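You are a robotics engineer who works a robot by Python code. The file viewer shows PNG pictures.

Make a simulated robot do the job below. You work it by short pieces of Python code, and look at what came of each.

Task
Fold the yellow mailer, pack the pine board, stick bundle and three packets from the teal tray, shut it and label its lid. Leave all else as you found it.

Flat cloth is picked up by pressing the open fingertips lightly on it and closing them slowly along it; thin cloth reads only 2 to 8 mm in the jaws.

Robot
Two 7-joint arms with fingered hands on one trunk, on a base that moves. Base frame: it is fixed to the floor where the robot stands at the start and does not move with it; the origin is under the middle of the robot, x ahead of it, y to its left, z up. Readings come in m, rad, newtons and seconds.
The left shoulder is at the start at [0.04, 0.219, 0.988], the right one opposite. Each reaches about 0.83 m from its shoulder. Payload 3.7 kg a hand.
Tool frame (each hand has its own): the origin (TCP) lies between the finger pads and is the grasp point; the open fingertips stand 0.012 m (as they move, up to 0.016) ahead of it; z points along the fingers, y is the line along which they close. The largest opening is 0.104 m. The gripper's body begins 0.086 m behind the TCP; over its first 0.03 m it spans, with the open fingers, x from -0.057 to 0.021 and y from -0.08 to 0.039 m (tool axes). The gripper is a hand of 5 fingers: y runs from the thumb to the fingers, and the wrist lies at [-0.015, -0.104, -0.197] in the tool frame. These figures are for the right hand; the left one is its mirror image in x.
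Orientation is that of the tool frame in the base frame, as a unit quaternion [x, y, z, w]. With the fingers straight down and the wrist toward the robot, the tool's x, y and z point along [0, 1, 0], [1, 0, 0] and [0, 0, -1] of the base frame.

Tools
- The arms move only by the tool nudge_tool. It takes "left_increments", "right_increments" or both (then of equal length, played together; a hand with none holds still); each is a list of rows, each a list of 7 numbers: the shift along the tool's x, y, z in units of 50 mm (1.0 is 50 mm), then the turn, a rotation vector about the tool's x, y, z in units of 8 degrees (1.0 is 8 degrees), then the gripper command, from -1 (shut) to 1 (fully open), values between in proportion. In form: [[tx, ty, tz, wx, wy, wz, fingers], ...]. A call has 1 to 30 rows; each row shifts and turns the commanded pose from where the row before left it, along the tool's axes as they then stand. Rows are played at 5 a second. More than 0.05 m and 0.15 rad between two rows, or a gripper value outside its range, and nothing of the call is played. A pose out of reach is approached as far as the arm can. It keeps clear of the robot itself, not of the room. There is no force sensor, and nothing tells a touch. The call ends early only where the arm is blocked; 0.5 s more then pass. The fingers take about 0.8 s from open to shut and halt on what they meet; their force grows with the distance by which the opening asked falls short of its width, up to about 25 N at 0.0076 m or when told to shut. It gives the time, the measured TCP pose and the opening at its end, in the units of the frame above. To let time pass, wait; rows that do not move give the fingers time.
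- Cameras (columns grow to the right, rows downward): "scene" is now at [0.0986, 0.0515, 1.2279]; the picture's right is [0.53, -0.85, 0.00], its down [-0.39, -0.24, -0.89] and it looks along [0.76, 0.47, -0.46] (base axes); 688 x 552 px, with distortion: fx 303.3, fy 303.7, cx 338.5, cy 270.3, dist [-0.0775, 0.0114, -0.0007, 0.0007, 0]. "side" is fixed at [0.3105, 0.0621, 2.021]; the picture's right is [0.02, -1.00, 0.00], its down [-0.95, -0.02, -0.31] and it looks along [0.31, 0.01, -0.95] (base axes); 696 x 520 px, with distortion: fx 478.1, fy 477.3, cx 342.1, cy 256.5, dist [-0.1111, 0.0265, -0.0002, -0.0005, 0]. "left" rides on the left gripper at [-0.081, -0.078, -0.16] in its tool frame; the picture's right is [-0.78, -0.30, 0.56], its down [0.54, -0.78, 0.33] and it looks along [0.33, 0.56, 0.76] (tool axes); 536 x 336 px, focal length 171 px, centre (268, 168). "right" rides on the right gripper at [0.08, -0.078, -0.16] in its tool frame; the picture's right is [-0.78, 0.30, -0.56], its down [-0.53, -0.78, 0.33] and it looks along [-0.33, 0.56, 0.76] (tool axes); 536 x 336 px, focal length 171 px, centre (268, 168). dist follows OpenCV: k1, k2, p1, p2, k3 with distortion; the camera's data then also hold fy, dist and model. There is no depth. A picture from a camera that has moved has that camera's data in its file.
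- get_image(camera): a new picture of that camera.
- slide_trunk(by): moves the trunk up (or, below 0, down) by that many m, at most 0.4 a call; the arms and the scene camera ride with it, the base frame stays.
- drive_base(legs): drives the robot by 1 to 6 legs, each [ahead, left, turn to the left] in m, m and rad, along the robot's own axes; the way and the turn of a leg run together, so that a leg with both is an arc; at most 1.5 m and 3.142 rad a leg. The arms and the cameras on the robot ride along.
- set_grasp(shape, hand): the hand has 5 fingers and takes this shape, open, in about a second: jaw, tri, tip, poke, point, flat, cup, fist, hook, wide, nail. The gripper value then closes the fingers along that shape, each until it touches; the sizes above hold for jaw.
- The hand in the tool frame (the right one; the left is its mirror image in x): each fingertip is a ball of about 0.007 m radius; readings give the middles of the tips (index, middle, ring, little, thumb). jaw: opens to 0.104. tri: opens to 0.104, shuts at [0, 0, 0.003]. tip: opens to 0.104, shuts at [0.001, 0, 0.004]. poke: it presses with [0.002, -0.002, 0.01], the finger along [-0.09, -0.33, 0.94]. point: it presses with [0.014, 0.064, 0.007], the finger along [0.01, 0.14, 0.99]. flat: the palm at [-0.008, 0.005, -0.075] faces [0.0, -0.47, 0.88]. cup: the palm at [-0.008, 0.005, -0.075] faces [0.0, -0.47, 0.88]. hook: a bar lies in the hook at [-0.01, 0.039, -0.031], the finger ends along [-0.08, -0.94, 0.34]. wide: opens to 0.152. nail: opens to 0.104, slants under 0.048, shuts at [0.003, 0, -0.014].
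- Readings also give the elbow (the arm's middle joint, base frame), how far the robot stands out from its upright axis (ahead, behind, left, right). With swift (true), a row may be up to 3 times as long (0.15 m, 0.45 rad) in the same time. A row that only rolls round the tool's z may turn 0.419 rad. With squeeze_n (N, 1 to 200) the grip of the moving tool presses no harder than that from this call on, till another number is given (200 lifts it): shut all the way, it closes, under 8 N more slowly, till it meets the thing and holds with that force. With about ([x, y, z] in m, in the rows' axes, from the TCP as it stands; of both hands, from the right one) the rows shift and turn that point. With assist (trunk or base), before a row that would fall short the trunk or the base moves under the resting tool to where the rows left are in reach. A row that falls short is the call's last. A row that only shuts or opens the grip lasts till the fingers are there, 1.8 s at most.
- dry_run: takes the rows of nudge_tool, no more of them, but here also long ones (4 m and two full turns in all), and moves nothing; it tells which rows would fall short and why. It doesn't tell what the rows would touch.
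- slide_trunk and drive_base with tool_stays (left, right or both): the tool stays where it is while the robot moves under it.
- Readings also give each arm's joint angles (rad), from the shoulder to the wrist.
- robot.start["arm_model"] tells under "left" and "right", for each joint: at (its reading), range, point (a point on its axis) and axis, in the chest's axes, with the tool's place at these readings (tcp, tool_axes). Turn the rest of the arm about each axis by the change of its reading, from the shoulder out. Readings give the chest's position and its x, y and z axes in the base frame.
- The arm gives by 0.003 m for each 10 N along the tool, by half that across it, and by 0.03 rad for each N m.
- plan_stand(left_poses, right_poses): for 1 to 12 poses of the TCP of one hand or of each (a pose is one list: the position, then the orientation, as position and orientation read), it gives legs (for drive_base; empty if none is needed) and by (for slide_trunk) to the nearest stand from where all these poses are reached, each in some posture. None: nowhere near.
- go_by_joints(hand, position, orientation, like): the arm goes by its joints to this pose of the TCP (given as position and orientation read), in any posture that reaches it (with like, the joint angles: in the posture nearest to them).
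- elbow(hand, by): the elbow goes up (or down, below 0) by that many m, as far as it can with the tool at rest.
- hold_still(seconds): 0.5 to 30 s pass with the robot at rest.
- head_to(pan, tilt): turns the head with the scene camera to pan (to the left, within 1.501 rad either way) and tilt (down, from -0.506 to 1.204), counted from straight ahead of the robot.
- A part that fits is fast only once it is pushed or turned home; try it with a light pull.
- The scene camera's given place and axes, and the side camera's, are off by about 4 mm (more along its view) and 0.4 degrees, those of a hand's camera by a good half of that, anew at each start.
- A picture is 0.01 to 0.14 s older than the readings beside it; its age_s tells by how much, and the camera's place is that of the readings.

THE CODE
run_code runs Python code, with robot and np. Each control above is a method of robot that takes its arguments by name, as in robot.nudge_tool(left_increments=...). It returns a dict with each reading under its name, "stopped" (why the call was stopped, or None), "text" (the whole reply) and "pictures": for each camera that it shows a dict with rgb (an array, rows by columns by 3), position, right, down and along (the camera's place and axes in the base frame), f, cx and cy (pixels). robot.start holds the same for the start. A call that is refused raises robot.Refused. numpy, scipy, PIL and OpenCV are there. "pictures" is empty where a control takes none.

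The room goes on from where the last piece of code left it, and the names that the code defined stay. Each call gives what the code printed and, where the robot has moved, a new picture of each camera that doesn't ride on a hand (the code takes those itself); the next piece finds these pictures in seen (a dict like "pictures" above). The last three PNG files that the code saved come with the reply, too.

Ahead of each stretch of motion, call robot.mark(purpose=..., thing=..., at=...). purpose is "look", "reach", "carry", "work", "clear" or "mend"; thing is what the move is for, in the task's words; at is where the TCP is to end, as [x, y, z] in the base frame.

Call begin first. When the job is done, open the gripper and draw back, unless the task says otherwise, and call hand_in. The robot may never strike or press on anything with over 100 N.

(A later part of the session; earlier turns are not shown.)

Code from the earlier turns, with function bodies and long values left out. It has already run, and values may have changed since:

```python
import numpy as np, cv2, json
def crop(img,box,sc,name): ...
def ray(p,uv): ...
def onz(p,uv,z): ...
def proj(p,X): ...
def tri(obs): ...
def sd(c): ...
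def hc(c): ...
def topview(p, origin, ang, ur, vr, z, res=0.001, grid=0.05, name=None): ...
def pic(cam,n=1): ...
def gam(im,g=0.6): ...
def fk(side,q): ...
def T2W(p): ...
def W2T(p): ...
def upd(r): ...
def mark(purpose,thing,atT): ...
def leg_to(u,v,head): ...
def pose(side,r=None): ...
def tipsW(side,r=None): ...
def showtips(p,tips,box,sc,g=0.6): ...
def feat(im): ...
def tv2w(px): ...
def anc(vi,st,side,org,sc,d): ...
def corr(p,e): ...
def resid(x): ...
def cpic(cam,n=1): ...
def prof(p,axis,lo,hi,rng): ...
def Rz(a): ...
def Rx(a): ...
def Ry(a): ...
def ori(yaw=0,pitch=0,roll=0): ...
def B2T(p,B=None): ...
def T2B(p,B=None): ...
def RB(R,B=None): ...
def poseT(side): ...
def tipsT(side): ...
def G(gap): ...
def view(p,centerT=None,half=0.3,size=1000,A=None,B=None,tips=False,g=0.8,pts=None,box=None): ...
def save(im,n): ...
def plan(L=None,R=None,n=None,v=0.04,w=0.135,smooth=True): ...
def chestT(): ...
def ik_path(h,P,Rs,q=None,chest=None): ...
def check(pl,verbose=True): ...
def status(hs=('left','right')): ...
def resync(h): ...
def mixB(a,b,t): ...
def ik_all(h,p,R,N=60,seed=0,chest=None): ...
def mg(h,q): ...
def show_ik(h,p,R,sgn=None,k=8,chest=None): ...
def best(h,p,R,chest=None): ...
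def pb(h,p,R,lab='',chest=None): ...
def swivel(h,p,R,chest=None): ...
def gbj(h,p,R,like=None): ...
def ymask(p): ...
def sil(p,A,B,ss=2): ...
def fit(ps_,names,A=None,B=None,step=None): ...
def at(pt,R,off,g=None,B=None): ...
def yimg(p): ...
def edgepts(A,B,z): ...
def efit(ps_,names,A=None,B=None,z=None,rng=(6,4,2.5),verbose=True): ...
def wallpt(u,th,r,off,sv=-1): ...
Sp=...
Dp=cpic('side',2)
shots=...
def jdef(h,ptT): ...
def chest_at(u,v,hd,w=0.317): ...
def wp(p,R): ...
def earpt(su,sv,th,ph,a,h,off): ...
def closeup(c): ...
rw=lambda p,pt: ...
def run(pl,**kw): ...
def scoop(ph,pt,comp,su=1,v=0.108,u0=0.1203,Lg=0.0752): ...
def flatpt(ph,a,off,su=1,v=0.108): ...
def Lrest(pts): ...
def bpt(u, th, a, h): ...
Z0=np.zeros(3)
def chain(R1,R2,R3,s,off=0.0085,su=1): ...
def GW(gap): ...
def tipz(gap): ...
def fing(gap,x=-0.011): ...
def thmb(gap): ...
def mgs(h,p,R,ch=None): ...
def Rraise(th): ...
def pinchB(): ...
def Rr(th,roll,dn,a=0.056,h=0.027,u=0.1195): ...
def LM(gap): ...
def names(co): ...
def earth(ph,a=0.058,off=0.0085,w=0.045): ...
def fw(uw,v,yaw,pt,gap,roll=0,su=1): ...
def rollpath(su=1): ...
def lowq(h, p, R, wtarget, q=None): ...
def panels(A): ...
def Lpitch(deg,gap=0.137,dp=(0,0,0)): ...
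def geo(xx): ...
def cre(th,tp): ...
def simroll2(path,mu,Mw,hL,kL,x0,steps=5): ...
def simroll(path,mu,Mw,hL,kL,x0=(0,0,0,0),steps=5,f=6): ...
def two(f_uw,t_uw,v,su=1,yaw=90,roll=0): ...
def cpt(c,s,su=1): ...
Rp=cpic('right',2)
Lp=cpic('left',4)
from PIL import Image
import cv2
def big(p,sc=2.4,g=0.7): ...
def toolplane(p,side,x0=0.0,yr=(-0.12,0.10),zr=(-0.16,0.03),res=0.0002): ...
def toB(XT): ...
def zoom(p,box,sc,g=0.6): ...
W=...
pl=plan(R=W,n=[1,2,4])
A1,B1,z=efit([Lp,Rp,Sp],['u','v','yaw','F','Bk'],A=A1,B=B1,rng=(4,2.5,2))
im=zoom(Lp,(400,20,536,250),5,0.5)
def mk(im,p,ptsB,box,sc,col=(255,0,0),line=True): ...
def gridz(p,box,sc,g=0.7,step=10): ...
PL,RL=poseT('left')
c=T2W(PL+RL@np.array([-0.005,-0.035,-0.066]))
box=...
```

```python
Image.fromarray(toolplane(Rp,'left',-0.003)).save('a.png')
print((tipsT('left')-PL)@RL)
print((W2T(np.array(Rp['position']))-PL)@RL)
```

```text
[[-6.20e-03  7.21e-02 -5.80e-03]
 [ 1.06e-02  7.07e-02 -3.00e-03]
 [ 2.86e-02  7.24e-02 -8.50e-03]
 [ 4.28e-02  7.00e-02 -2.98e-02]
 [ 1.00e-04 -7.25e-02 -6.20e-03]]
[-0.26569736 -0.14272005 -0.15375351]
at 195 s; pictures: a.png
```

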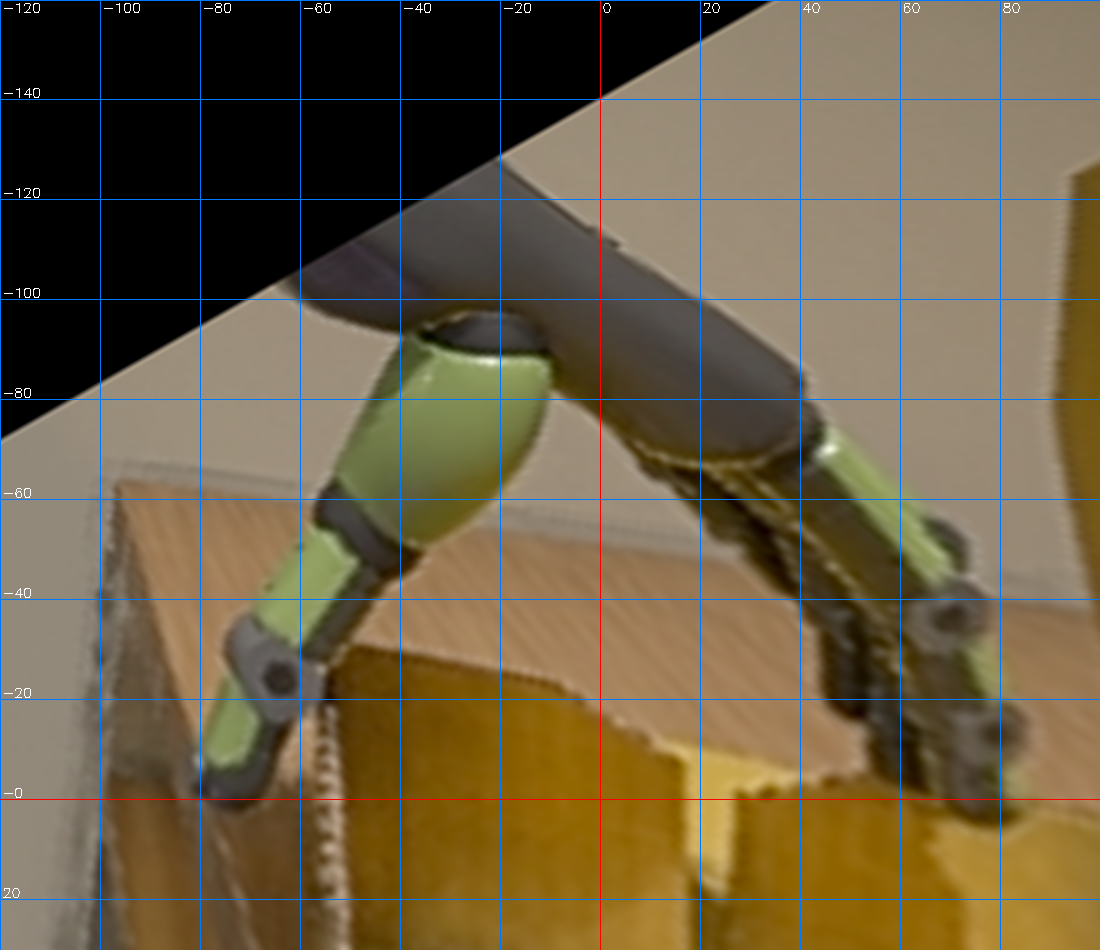

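```python
from scipy.spatial.transform import Rotation as Rot
def rotu(d): return Rot.from_euler('x',d,degrees=True).as_matrix()
def rotv(d): return Rot.from_euler('y',d,degrees=True).as_matrix()
def rotw(d): return Rot.from_euler('z',d,degrees=True).as_matrix()
npalm=np.array([0,-0.47,0.88]); npalm/=np.linalg.norm(npalm); epalm=np.array([0,0.88,0.47]); epalm/=np.linalg.norm(epalm)
pp=np.array([-0.008,0.005,-0.075])
for pt,rl in ((22,22),(25,20),(15,25),(28,25),(10,30)):
    Rb=rotu(-rl)@ori(90,pt)
    # palm little edge capsule
    out=[]
    for s in np.arange(-0.04,0.04,0.002):
        q=pp+epalm*s-npalm*0.012; q[0]=-0.043
        b=Rb@q; out.append((abs(b[0]+0.005),s,b[1],b[2]-0.012))
    o=min(out)
    tips=np.array([[0.005,0.012,0.0035],[-0.010,0.012,0.0035],[-0.027,0.013,-0.0005],[-0.042,0.014,-0.012],[0,-0.012,0.002]])@Rb.T
    ext=np.array([[-0.057,0.039,-0.086],[-0.057,0.0,-0.116],[-0.057,-0.04,-0.116],[-0.015,-0.104,-0.197]])@Rb.T
    print(pt,rl,'palm s,v,w',np.round(o[1:],4),'tcp w at contact',round(0.0755-o[3],4),'tips w',np.round(tips[:,2],4),'ext',np.round(ext+[0.1205,-0.023,0.033],3).tolist())
    pl=plan(R=[at([0.1205,-0.023,0.030],Rb,Z0,GW(0.012))],n=[6]); check(pl)
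```

```text
22 22 palm s,v,w [0.028  0.07   0.0464] tcp w at contact 0.0291 tips w [ 0.003  -0.0026 -0.0052 -0.0006 -0.0059] ext [[0.117, 0.065, 0.099], [0.164, 0.07, 0.111], [0.201, 0.065, 0.097], [0.291, 0.045, 0.161]]
right 6 rows; ik err 0.0002 q end [ 0.55  0.27 -0.87  1.57  1.37 -0.96 -0.47] elbow min u,w 0.621 0.125 max v -0.266 wrist min u,w 0.365 0.158
dry: every row is in reach
25 20 palm s,v,w [0.032  0.0679 0.0488] tcp w at contact 0.0267 tips w [ 0.0035 -0.0016 -0.0036  0.0014 -0.0065] ext [[0.121, 0.063, 0.102], [0.17, 0.067, 0.112], [0.206, 0.061, 0.096], [0.298, 0.037, 0.154]]
right 6 rows; ik err 0.0002 q end [ 0.52  0.29 -0.87  1.6   1.37 -0.9  -0.52] elbow min u,w 0.621 0.121 max v -0.266 wrist min u,w 0.365 0.151
dry: every row is in reach
15 25 palm s,v,w [0.018  0.0733 0.0436] tcp w at contact 0.0319 tips w [ 0.0019 -0.0045 -0.0079 -0.004  -0.0046] ext [[0.105, 0.068, 0.093], [0.151, 0.076, 0.11], [0.189, 0.072, 0.101], [0.272, 0.06, 0.175]]
right 6 rows; ik err 0.0002 q end [ 0.62  0.22 -0.89  1.5   1.36 -1.09 -0.4 ] elbow min u,w 0.621 0.136 max v -0.266 wrist min u,w 0.365 0.172
dry: every row is in reach
28 25 palm s,v,w [0.036  0.073  0.0428] tcp w at contact 0.0327 tips w [ 0.0044 -0.0019 -0.0055 -0.0022 -0.0067] ext [[0.126, 0.068, 0.094], [0.175, 0.072, 0.102], [0.21, 0.064, 0.085], [0.305, 0.043, 0.14]]
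right 6 rows; ik err 0.0002 q end [ 0.49  0.28 -0.82  1.56  1.47 -0.9  -0.56] elbow min u,w 0.621 0.116 max v -0.266 wrist min u,w 0.365 0.137
dry: every row is in reach
10 30 palm s,v,w [0.01   0.0788 0.0384] tcp w at contact 0.0371 tips w [ 0.0013 -0.0062 -0.0111 -0.0087 -0.0035] ext [[0.097, 0.072, 0.084], [0.141, 0.083, 0.103], [0.18, 0.08, 0.097], [0.257, 0.078, 0.178]]
right 6 rows; ik err 0.0002 q end [ 0.68  0.17 -0.89  1.4   1.4  -1.2  -0.38] elbow min u,w 0.613 0.145 max v -0.266 wrist min u,w 0.365 0.175
dry: every row is in reach
at 195 s; pictures: scene, side
```

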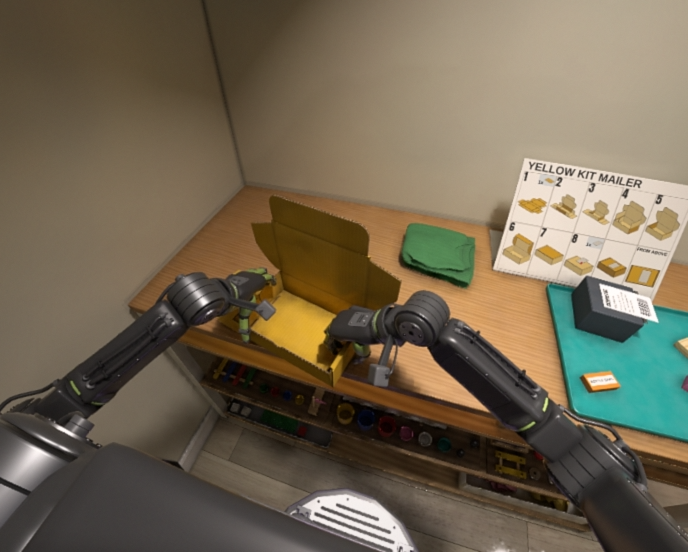

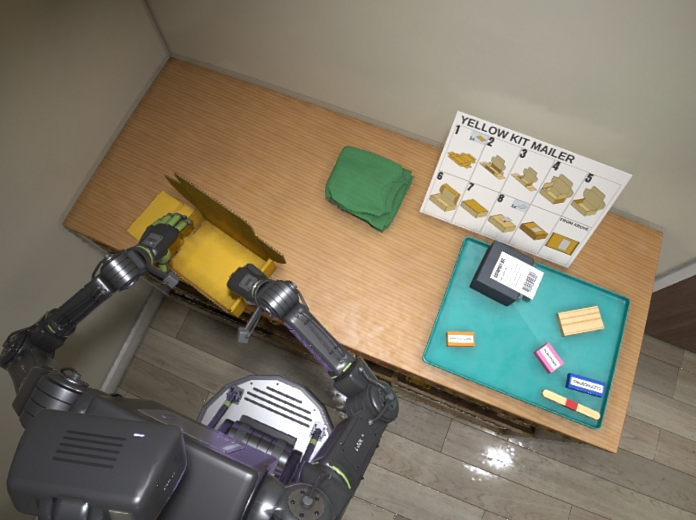

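```python
mark('work','right inner wall of the mailer',B2T(np.array([0.1195,-0.0235,0.028])))
Rb=rotu(-23)@ori(90,12)
W=[at([0.1180,-0.0235,0.043],Rb,Z0,GW(0.012)),at([0.1180,-0.0235,0.036],Rb,Z0,-1),at([0.1180,-0.0235,0.016],Rb,Z0,-1)]
pl=plan(R=W,n=[4,2,3]); check(pl)
run(pl,squeeze_n=12)
shots(3)
A1,B1,z=efit([Lp,Rp,Sp],['u','v','yaw','F','Bk'],A=A1,B=B1,rng=(4,2.5,2))
print(T2B(tipsT('right')))
Image.fromarray(zoom(Rp,(170,100,380,270),5)).save('a.png')
Image.fromarray(zoom(Lp,(380,0,536,250),4,0.5)).save('b.png')
save(view(Sp,B2T(np.array([0.1,0,0.06])),0.15,900),'c.png')
```

```text
right 9 rows; ik err 0.0002 q end [ 0.64  0.2  -0.91  1.47  1.31 -1.1  -0.41] elbow min u,w 0.621 0.137 max v -0.266 wrist min u,w 0.365 0.168
dry: every row is in reach
TEXT: ["right joints allow a turn about the tool's z of: [3.142, -1.396]"]
right T [ 0.2476 -0.1348  0.0283] err mm [-0.   2.4 12.3] deg [2.2 0.1 1. ] gap 0.0157 q [0.66, 0.204, -0.913, 1.496, 1.311, -1.114, -0.41] elbow [ 0.62 -0.28  0.14]
efit [ 0.1369 -0.088   0.    ] -13.12 z 0.0015 {'F': 88.7, 'Bk': 92.3} n [232, 250, 330] med 0.62
[[ 0.10908052 -0.02709706  0.03065346]
 [ 0.10629508 -0.01131519  0.02419714]
 [ 0.10617082  0.00495835  0.02055621]
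 [ 0.10490677  0.02380655  0.0279181 ]
 [ 0.12773078 -0.02428637  0.0265782 ]]
at 197 s; pictures: scene, side, a.png, b.png, c.png
```

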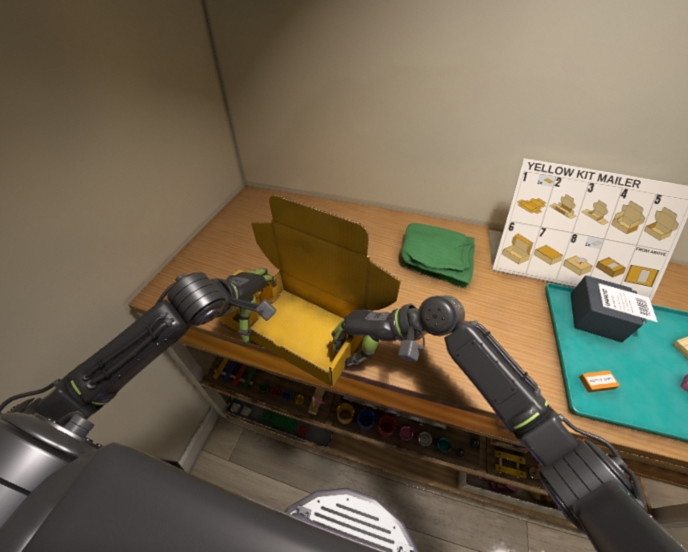

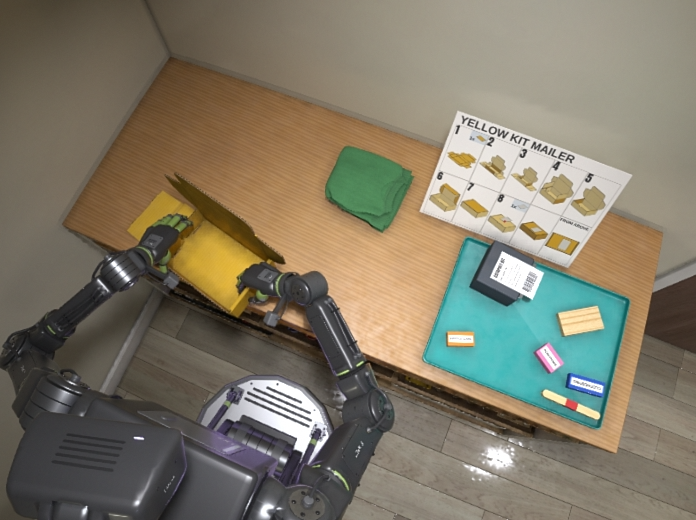

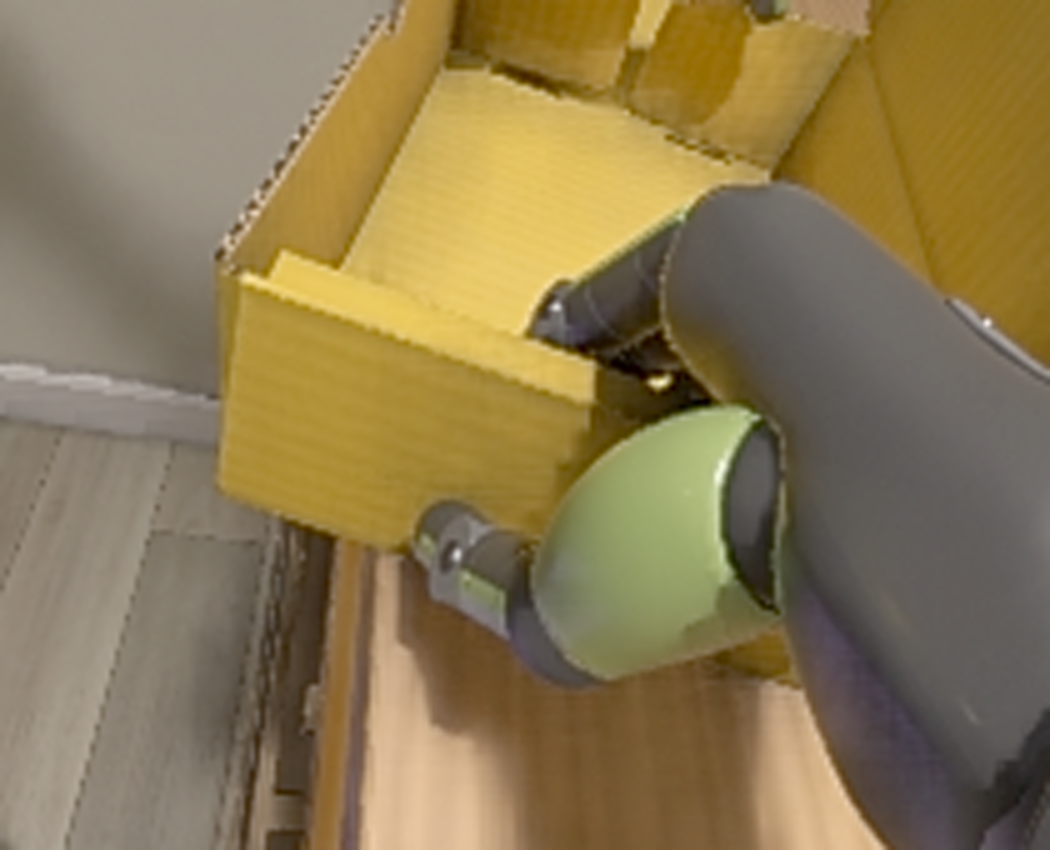

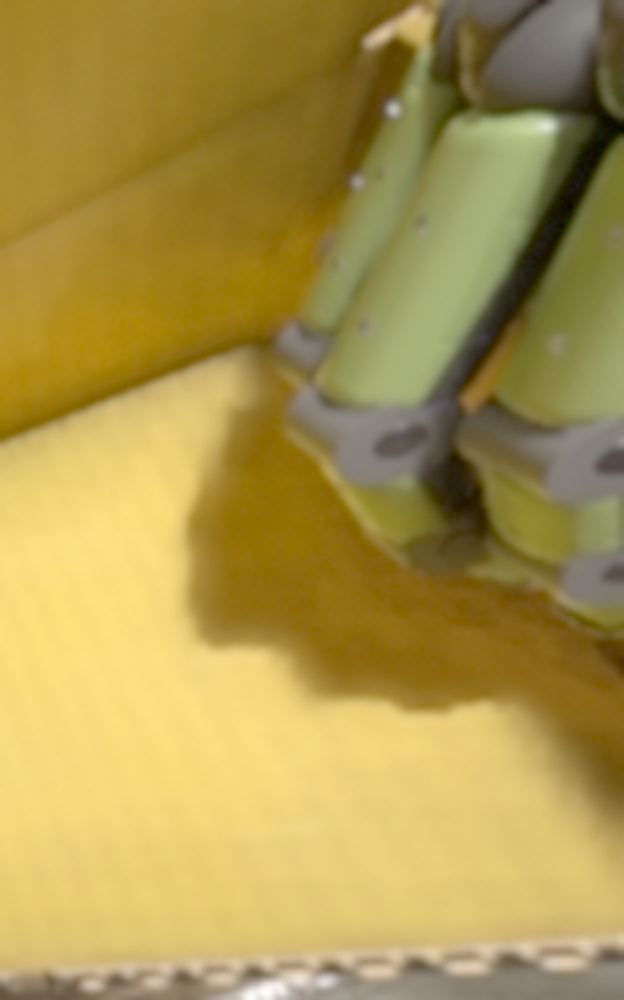

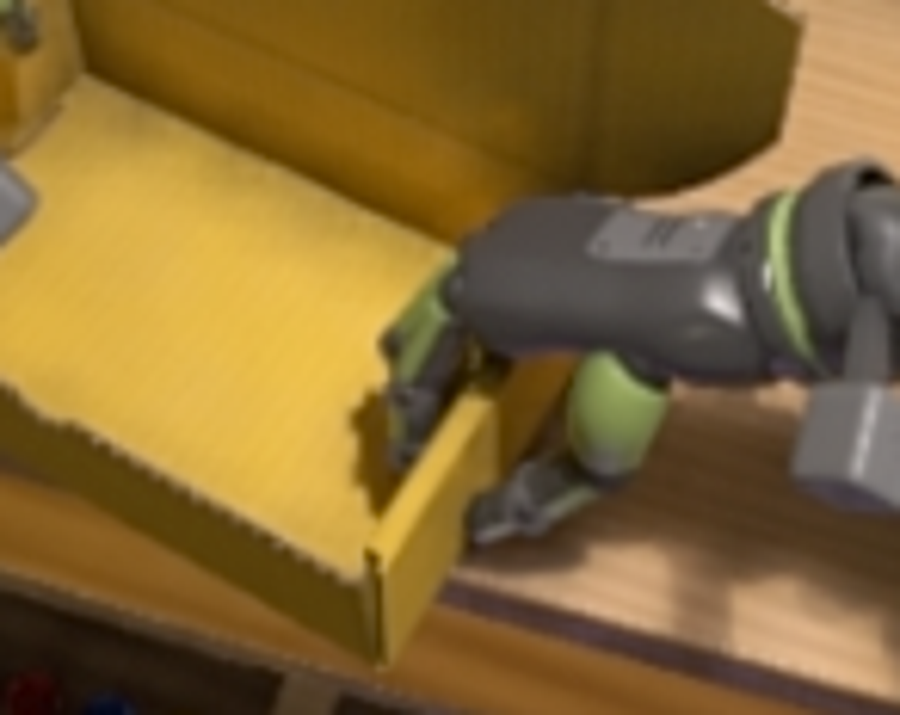

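```python
BOX=dict(B1)
Rq=cpic('right',6)
box=(200,130,300,210); sc=11
im=zoom(Rq,box,sc,0.9); im0=im.copy()
mk(im,Rq,[(0.1258,-0.079,0.0015),(0.1258,-0.079,0.0737),(0.1228,-0.079,0.0737)],box,sc,(0,0,255))
for ph,col in ((0,(255,0,0)),(25,(0,255,0))):
    c_,s_=np.cos(np.radians(ph)),np.sin(np.radians(ph))
    a=np.array([0.1243+0.0015*s_,0.0737+0.0015*c_]); b=a+0.008*np.array([-c_,s_])
    mk(im,Rq,[(a[0],0.0,a[1]),(a[0],-0.075,a[1]),(b[0],-0.075,b[1]),(b[0],0,b[1])],box,sc,col)
Image.fromarray(im).save('a.png'); Image.fromarray(im0).save('b.png')
```

```text
at 197 s; pictures: a.png, b.png
```

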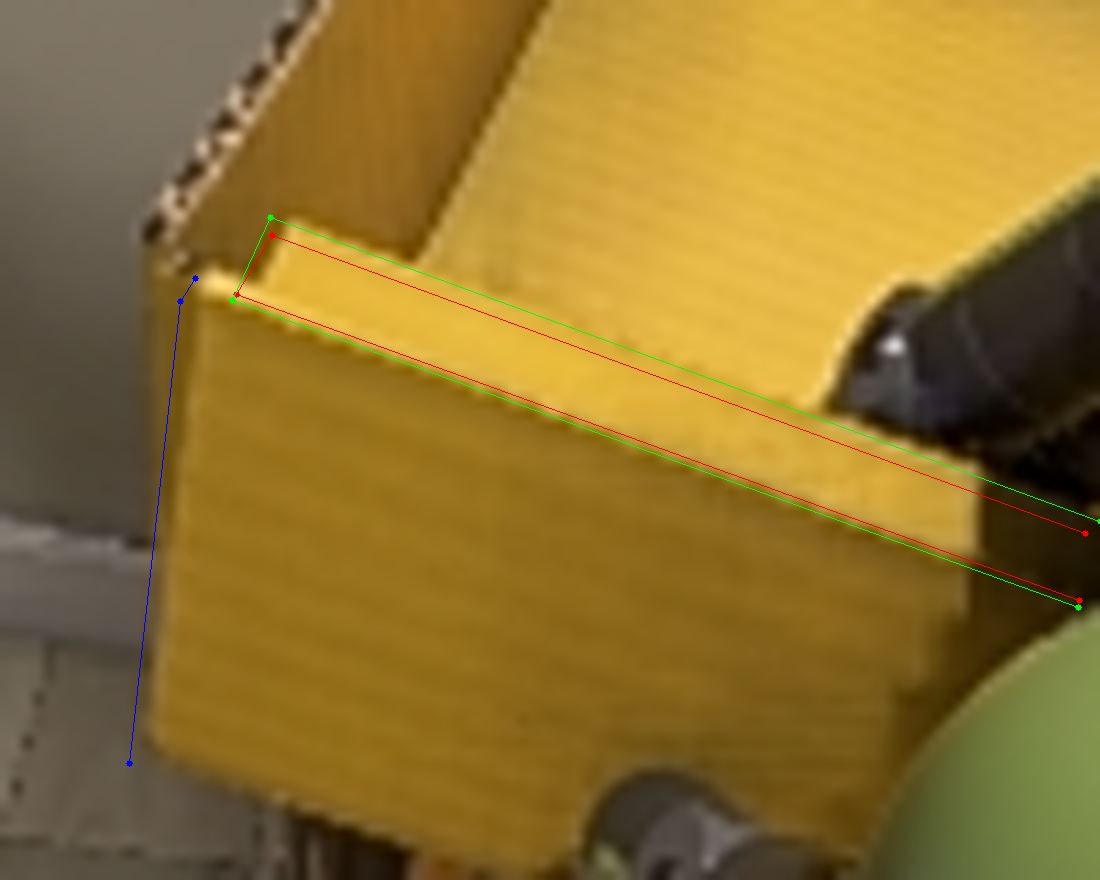

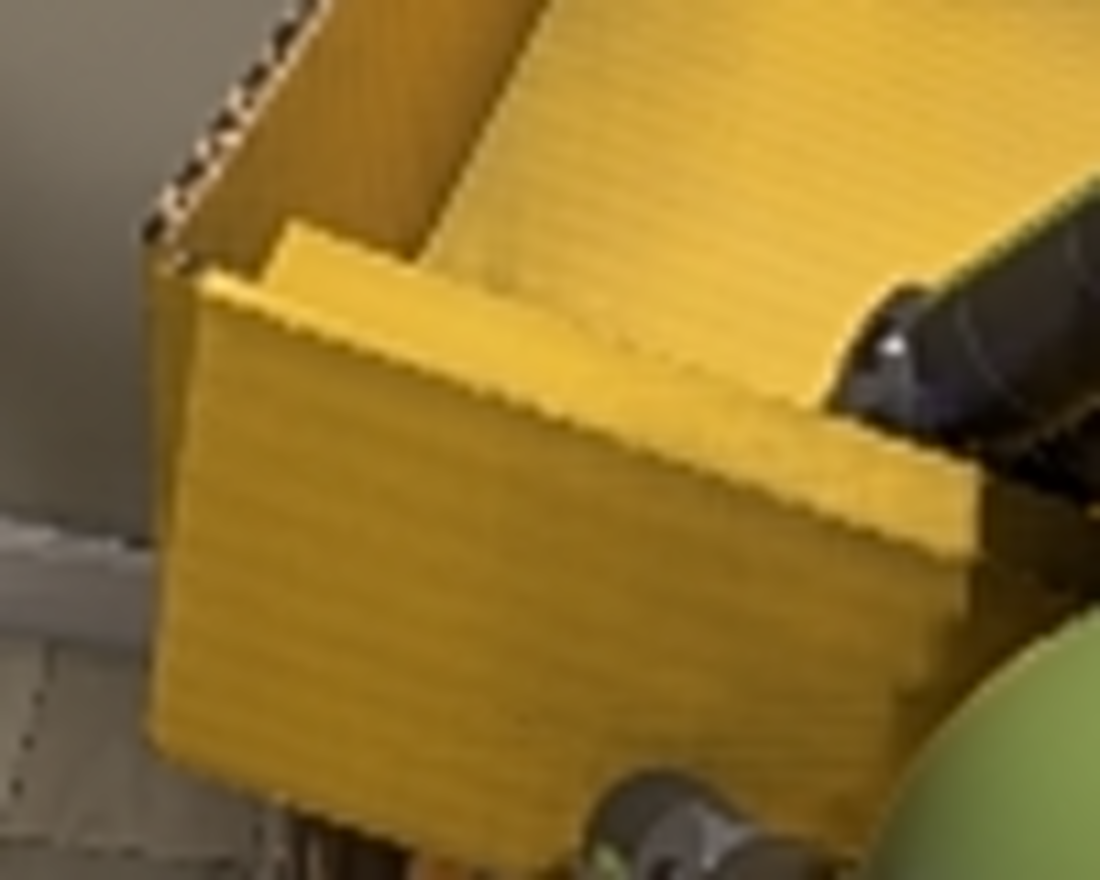

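```python
pl=plan(R=[at([0.1185,-0.0245,0.008],Rb,Z0,-1)]*2,n=[2,1])
run(pl)
Rq2=cpic('right',6)
box=(200,130,300,210); sc=11
im=zoom(Rq2,box,sc,0.9); Image.fromarray(im).save('a.png')
print(T2B(tipsT('right')))
```

```text
TEXT: ["right joints allow a turn about the tool's z of: [3.142, -1.396]"]
right T [ 0.2469 -0.135   0.0234] err mm [ 0.1  3.8 15.4] deg [ 2.7 -0.3  1.6] gap 0.0157 q [0.658, 0.201, -0.92, 1.487, 1.3, -1.108, -0.424] elbow [ 0.62 -0.28  0.14]
[[ 0.10941536 -0.02686092  0.02565383]
 [ 0.10649711 -0.01103864  0.01935705]
 [ 0.10839357  0.00461113  0.01566005]
 [ 0.10717342  0.02359788  0.02296447]
 [ 0.12861168 -0.02561526  0.02082272]]
at 199 s; pictures: scene, side, a.png
```

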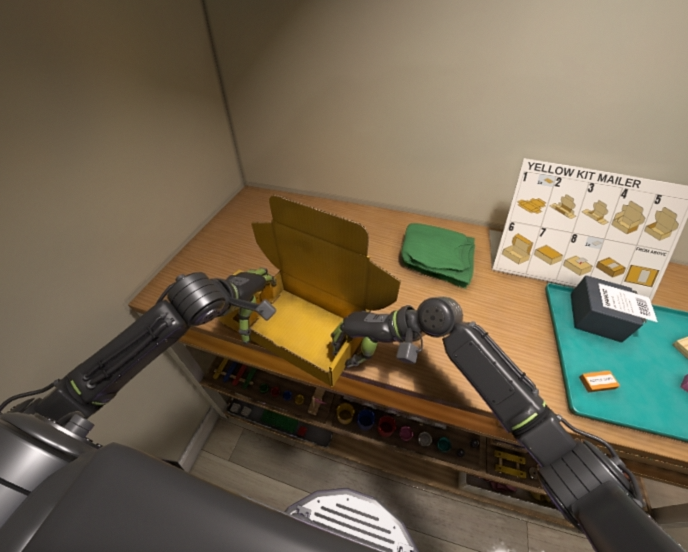

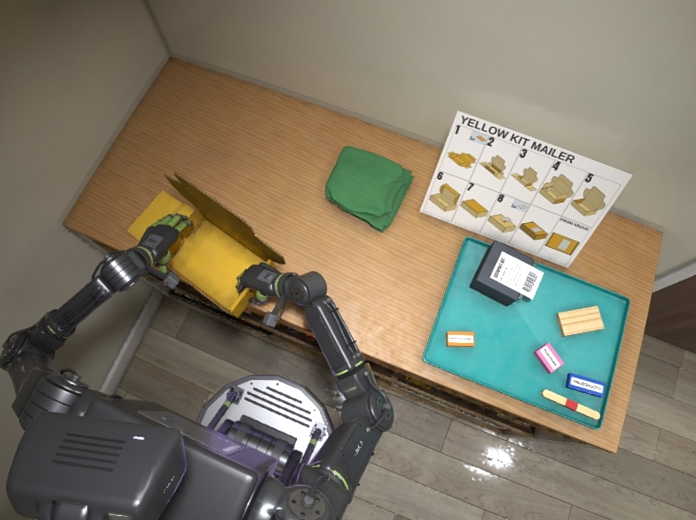

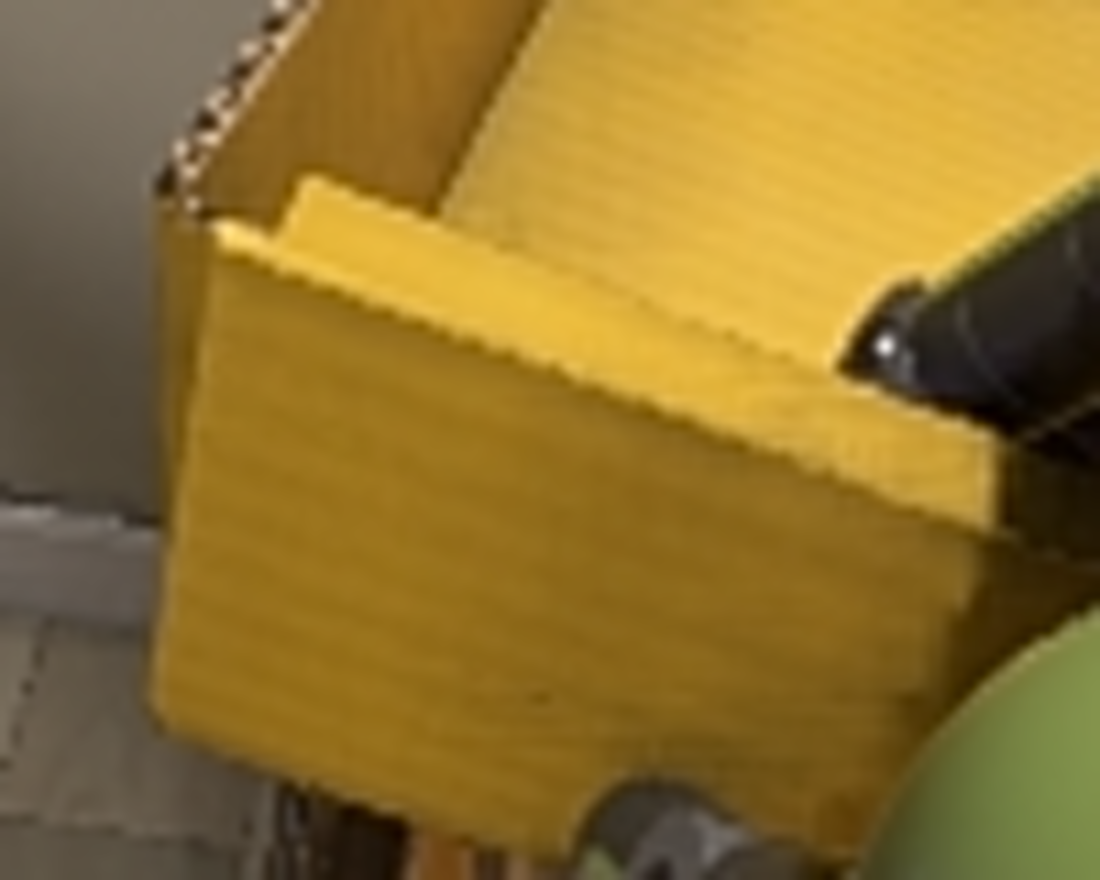

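```python
shots(4)
Image.fromarray(zoom(Lp,(420,0,536,110),8,0.6)).save('a.png')
save(view(Sp,B2T(np.array([0.12,0.02,0.07])),0.08,900,g=0.55),'b.png')
Image.fromarray(zoom(Rp,(270,130,380,240),8,0.5)).save('c.png')
P,R=poseT('right')
for x in (-0.03,-0.04,-0.05):
    print([np.round(T2B(P+R@(np.array([x,0.005,-0.075])+epalm*s)),4).tolist() for s in (0,0.01,0.02)])
```

```text
[[0.1272, 0.0334, 0.0827], [0.1176, 0.0322, 0.0802], [0.108, 0.0309, 0.0776]]
[[0.1269, 0.0428, 0.0792], [0.1173, 0.0415, 0.0767], [0.1077, 0.0403, 0.0741]]
[[0.1266, 0.0522, 0.0758], [0.117, 0.0509, 0.0732], [0.1074, 0.0497, 0.0707]]
at 199 s; pictures: a.png, b.png, c.png
```

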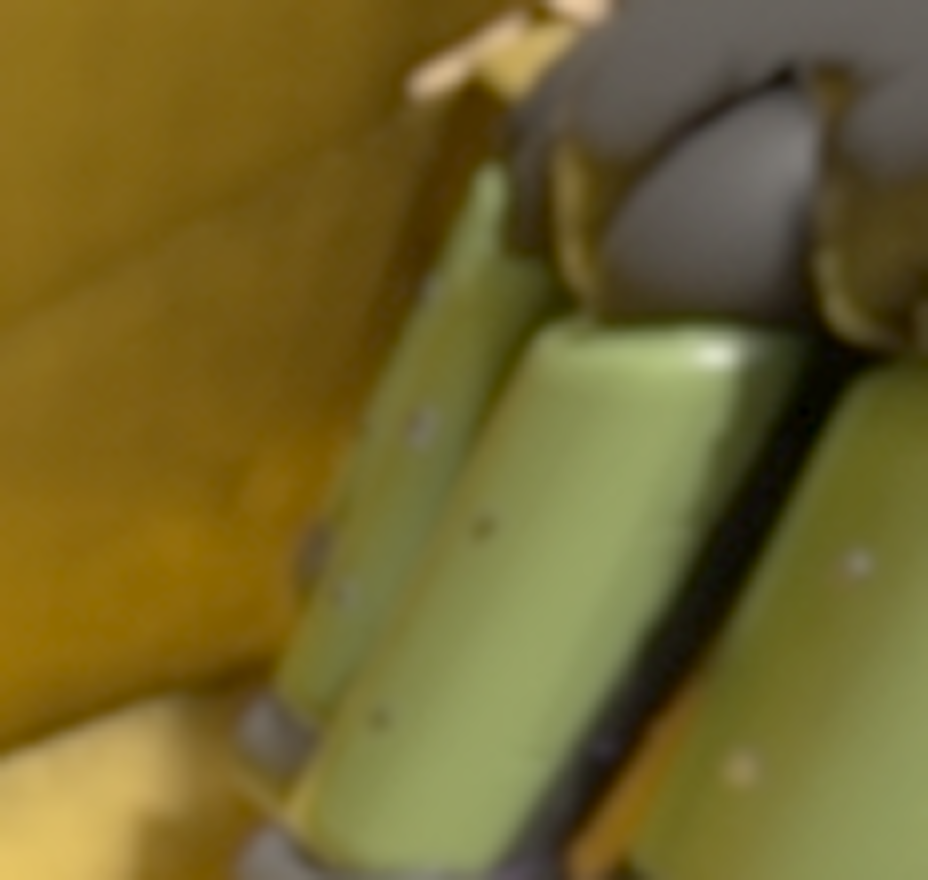

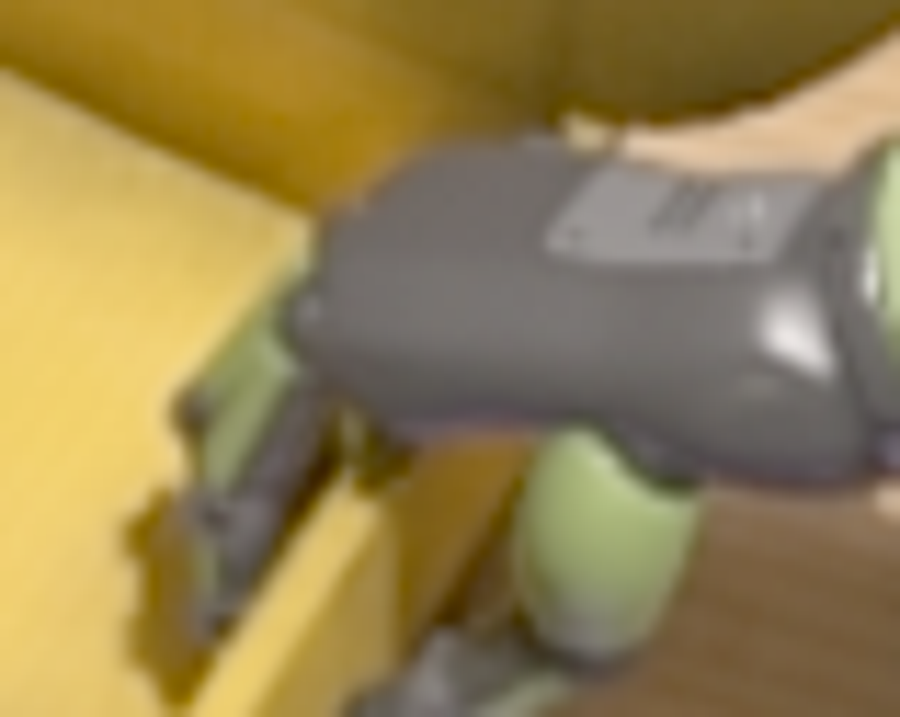

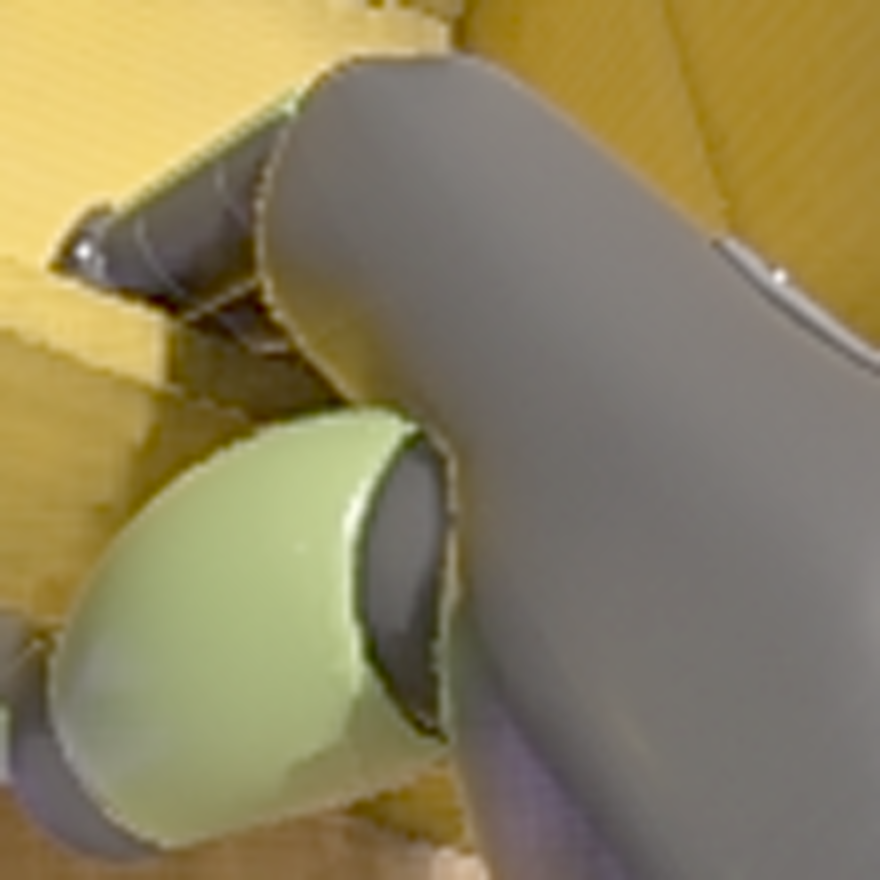

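```python
Rb2=rotu(-30)@ori(90,16)
ring=np.array([-0.027,0.013,-0.0005])
cur=np.array([0.1185,-0.0245,0.008]); 
new=cur.copy(); d=Rb@ring-Rb2@ring; new[1]+=d[1]; new[2]+=d[2]; print(new)
pl=plan(R=[at(new,Rb2,Z0,-1)]*2,n=[3,1])
run(pl,squeeze_n=9)
shots(3)
box=(200,130,300,210); sc=11
im=zoom(Rp,box,sc,0.9); Image.fromarray(im).save('a.png')
print(T2B(tipsT('right')))
P,R=poseT('right')
for x in (-0.03,-0.04,-0.05):
    print([np.round(T2B(P+R@(np.array([x,0.005,-0.075])+epalm*s)),4).tolist() for s in (0,0.01,0.02)])
A1,B1,z=efit([Lp,Rp,Sp],['u','v','yaw','F','Bk'],A=A1,B=B1,rng=(4,2.5,2))
```

```text
[ 0.1185     -0.02381383  0.01036899]
TEXT: ["right joints allow a turn about the tool's z of: [3.142, -1.222]"]
right T [ 0.243  -0.1375  0.0267] err mm [-3.9  0.6 16.3] deg [ 5.4 -1.3  2.3] gap 0.0162 q [0.632, 0.195, -0.88, 1.452, 1.384, -1.098, -0.464] elbow [ 0.62 -0.29  0.14]
[[ 0.10628707 -0.0298365   0.02984242]
 [ 0.10215102 -0.0142375   0.02388389]
 [ 0.10513039  0.0008159   0.01757447]
 [ 0.10015916  0.01995717  0.0237985 ]
 [ 0.12977584 -0.02576255  0.01966693]]
[[0.1279, 0.0342, 0.0812], [0.1182, 0.0329, 0.0792], [0.1085, 0.0317, 0.0773]]
[[0.1276, 0.0433, 0.077], [0.1179, 0.042, 0.0751], [0.1081, 0.0408, 0.0732]]
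[[0.1272, 0.0524, 0.0729], [0.1175, 0.0511, 0.0709], [0.1078, 0.0499, 0.069]]
efit [ 0.1375 -0.0895  0.    ] -13.29 z 0.0015 {'F': 89.2, 'Bk': 92.0} n [203, 264, 347] med 0.59
at 200 s; pictures: scene, side, a.png
```

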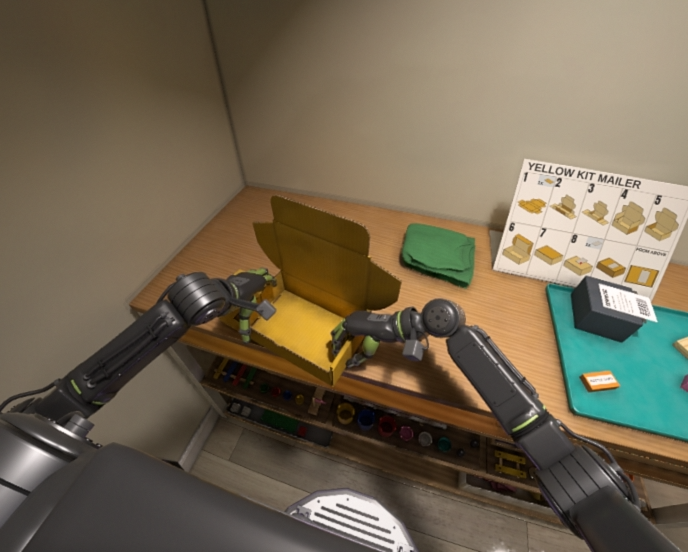

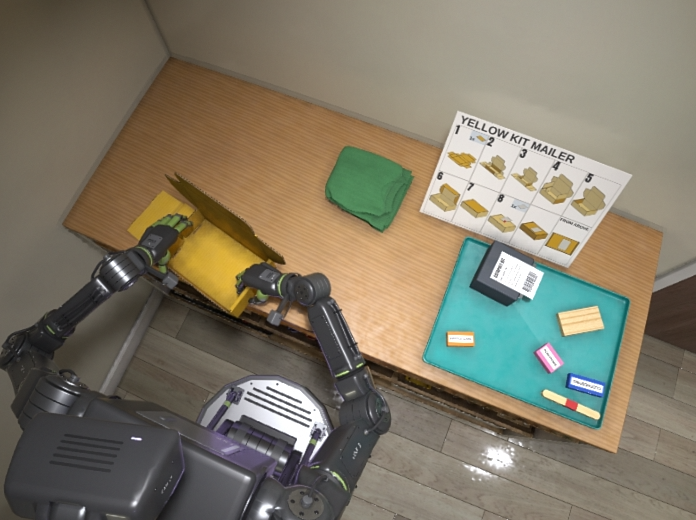

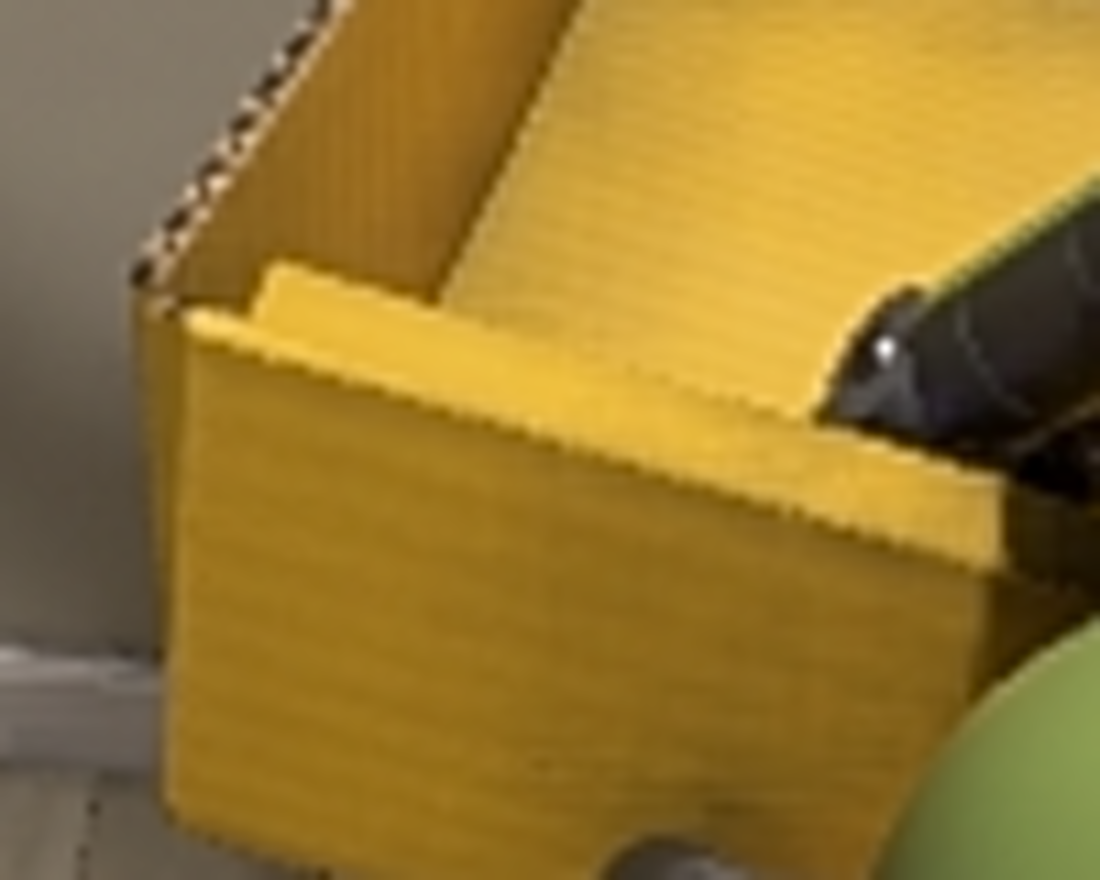

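```python
mark('clear','right inner wall of the mailer',B2T(np.array([0.115,-0.024,0.046])))
Rb3=rotu(-20)@ori(90,12)
W=[at(new+[0,0,0.004],Rb2,Z0,GW(0.030)),at([0.116,-0.0245,0.028],rotu(-25)@ori(90,14),Z0,GW(0.030)),at([0.114,-0.0245,0.044],Rb3,Z0,GW(0.030))]
pl=plan(R=W,n=[1,3,2])
run(pl,squeeze_n=200)
shots(3)
A1,B1,z=efit([Lp,Rp,Sp],['u','v','yaw','F','Bk'],A=A1,B=B1,rng=(4,2.5,2)); BOX=dict(B1)
box=(400,20,536,250); im=zoom(Lp,box,5,0.5)
mk(im,Lp,[(0.116,v,0.003) for v in (-0.058,-0.025,0.025,0.058,0.077)],box,5)
mk(im,Lp,[(0.100,v,0.003) for v in (-0.058,-0.025,0.025,0.058,0.077)],box,5,(0,0,255))
Image.fromarray(im).save('a.png')
Image.fromarray(zoom(Rp,(170,100,380,270),5)).save('b.png')
print(T2B(tipsT('right')))
```

```text
TEXT: ["right joints allow a turn about the tool's z of: [3.316, -1.745]"]
right T [ 0.2425 -0.1379  0.0425] err mm [ 0.1 -0.2 -1.5] deg [ 0.3 -0.1 -0.2] gap 0.0295 q [0.668, 0.211, -0.923, 1.574, 1.244, -1.117, -0.311] elbow [ 0.63 -0.28  0.15]
efit [ 0.1386 -0.0882  0.    ] -13.03 z 0.0015 {'F': 86.5, 'Bk': 92.4} n [229, 283, 323] med 0.64
[[ 0.09030527 -0.03060818  0.04508522]
 [ 0.0895     -0.01517384  0.03923092]
 [ 0.08952402  0.00169408  0.03799692]
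 [ 0.09028913  0.02007426  0.04398053]
 [ 0.13443619 -0.0275754   0.03549597]]
at 201 s; pictures: scene, side, a.png, b.png
```

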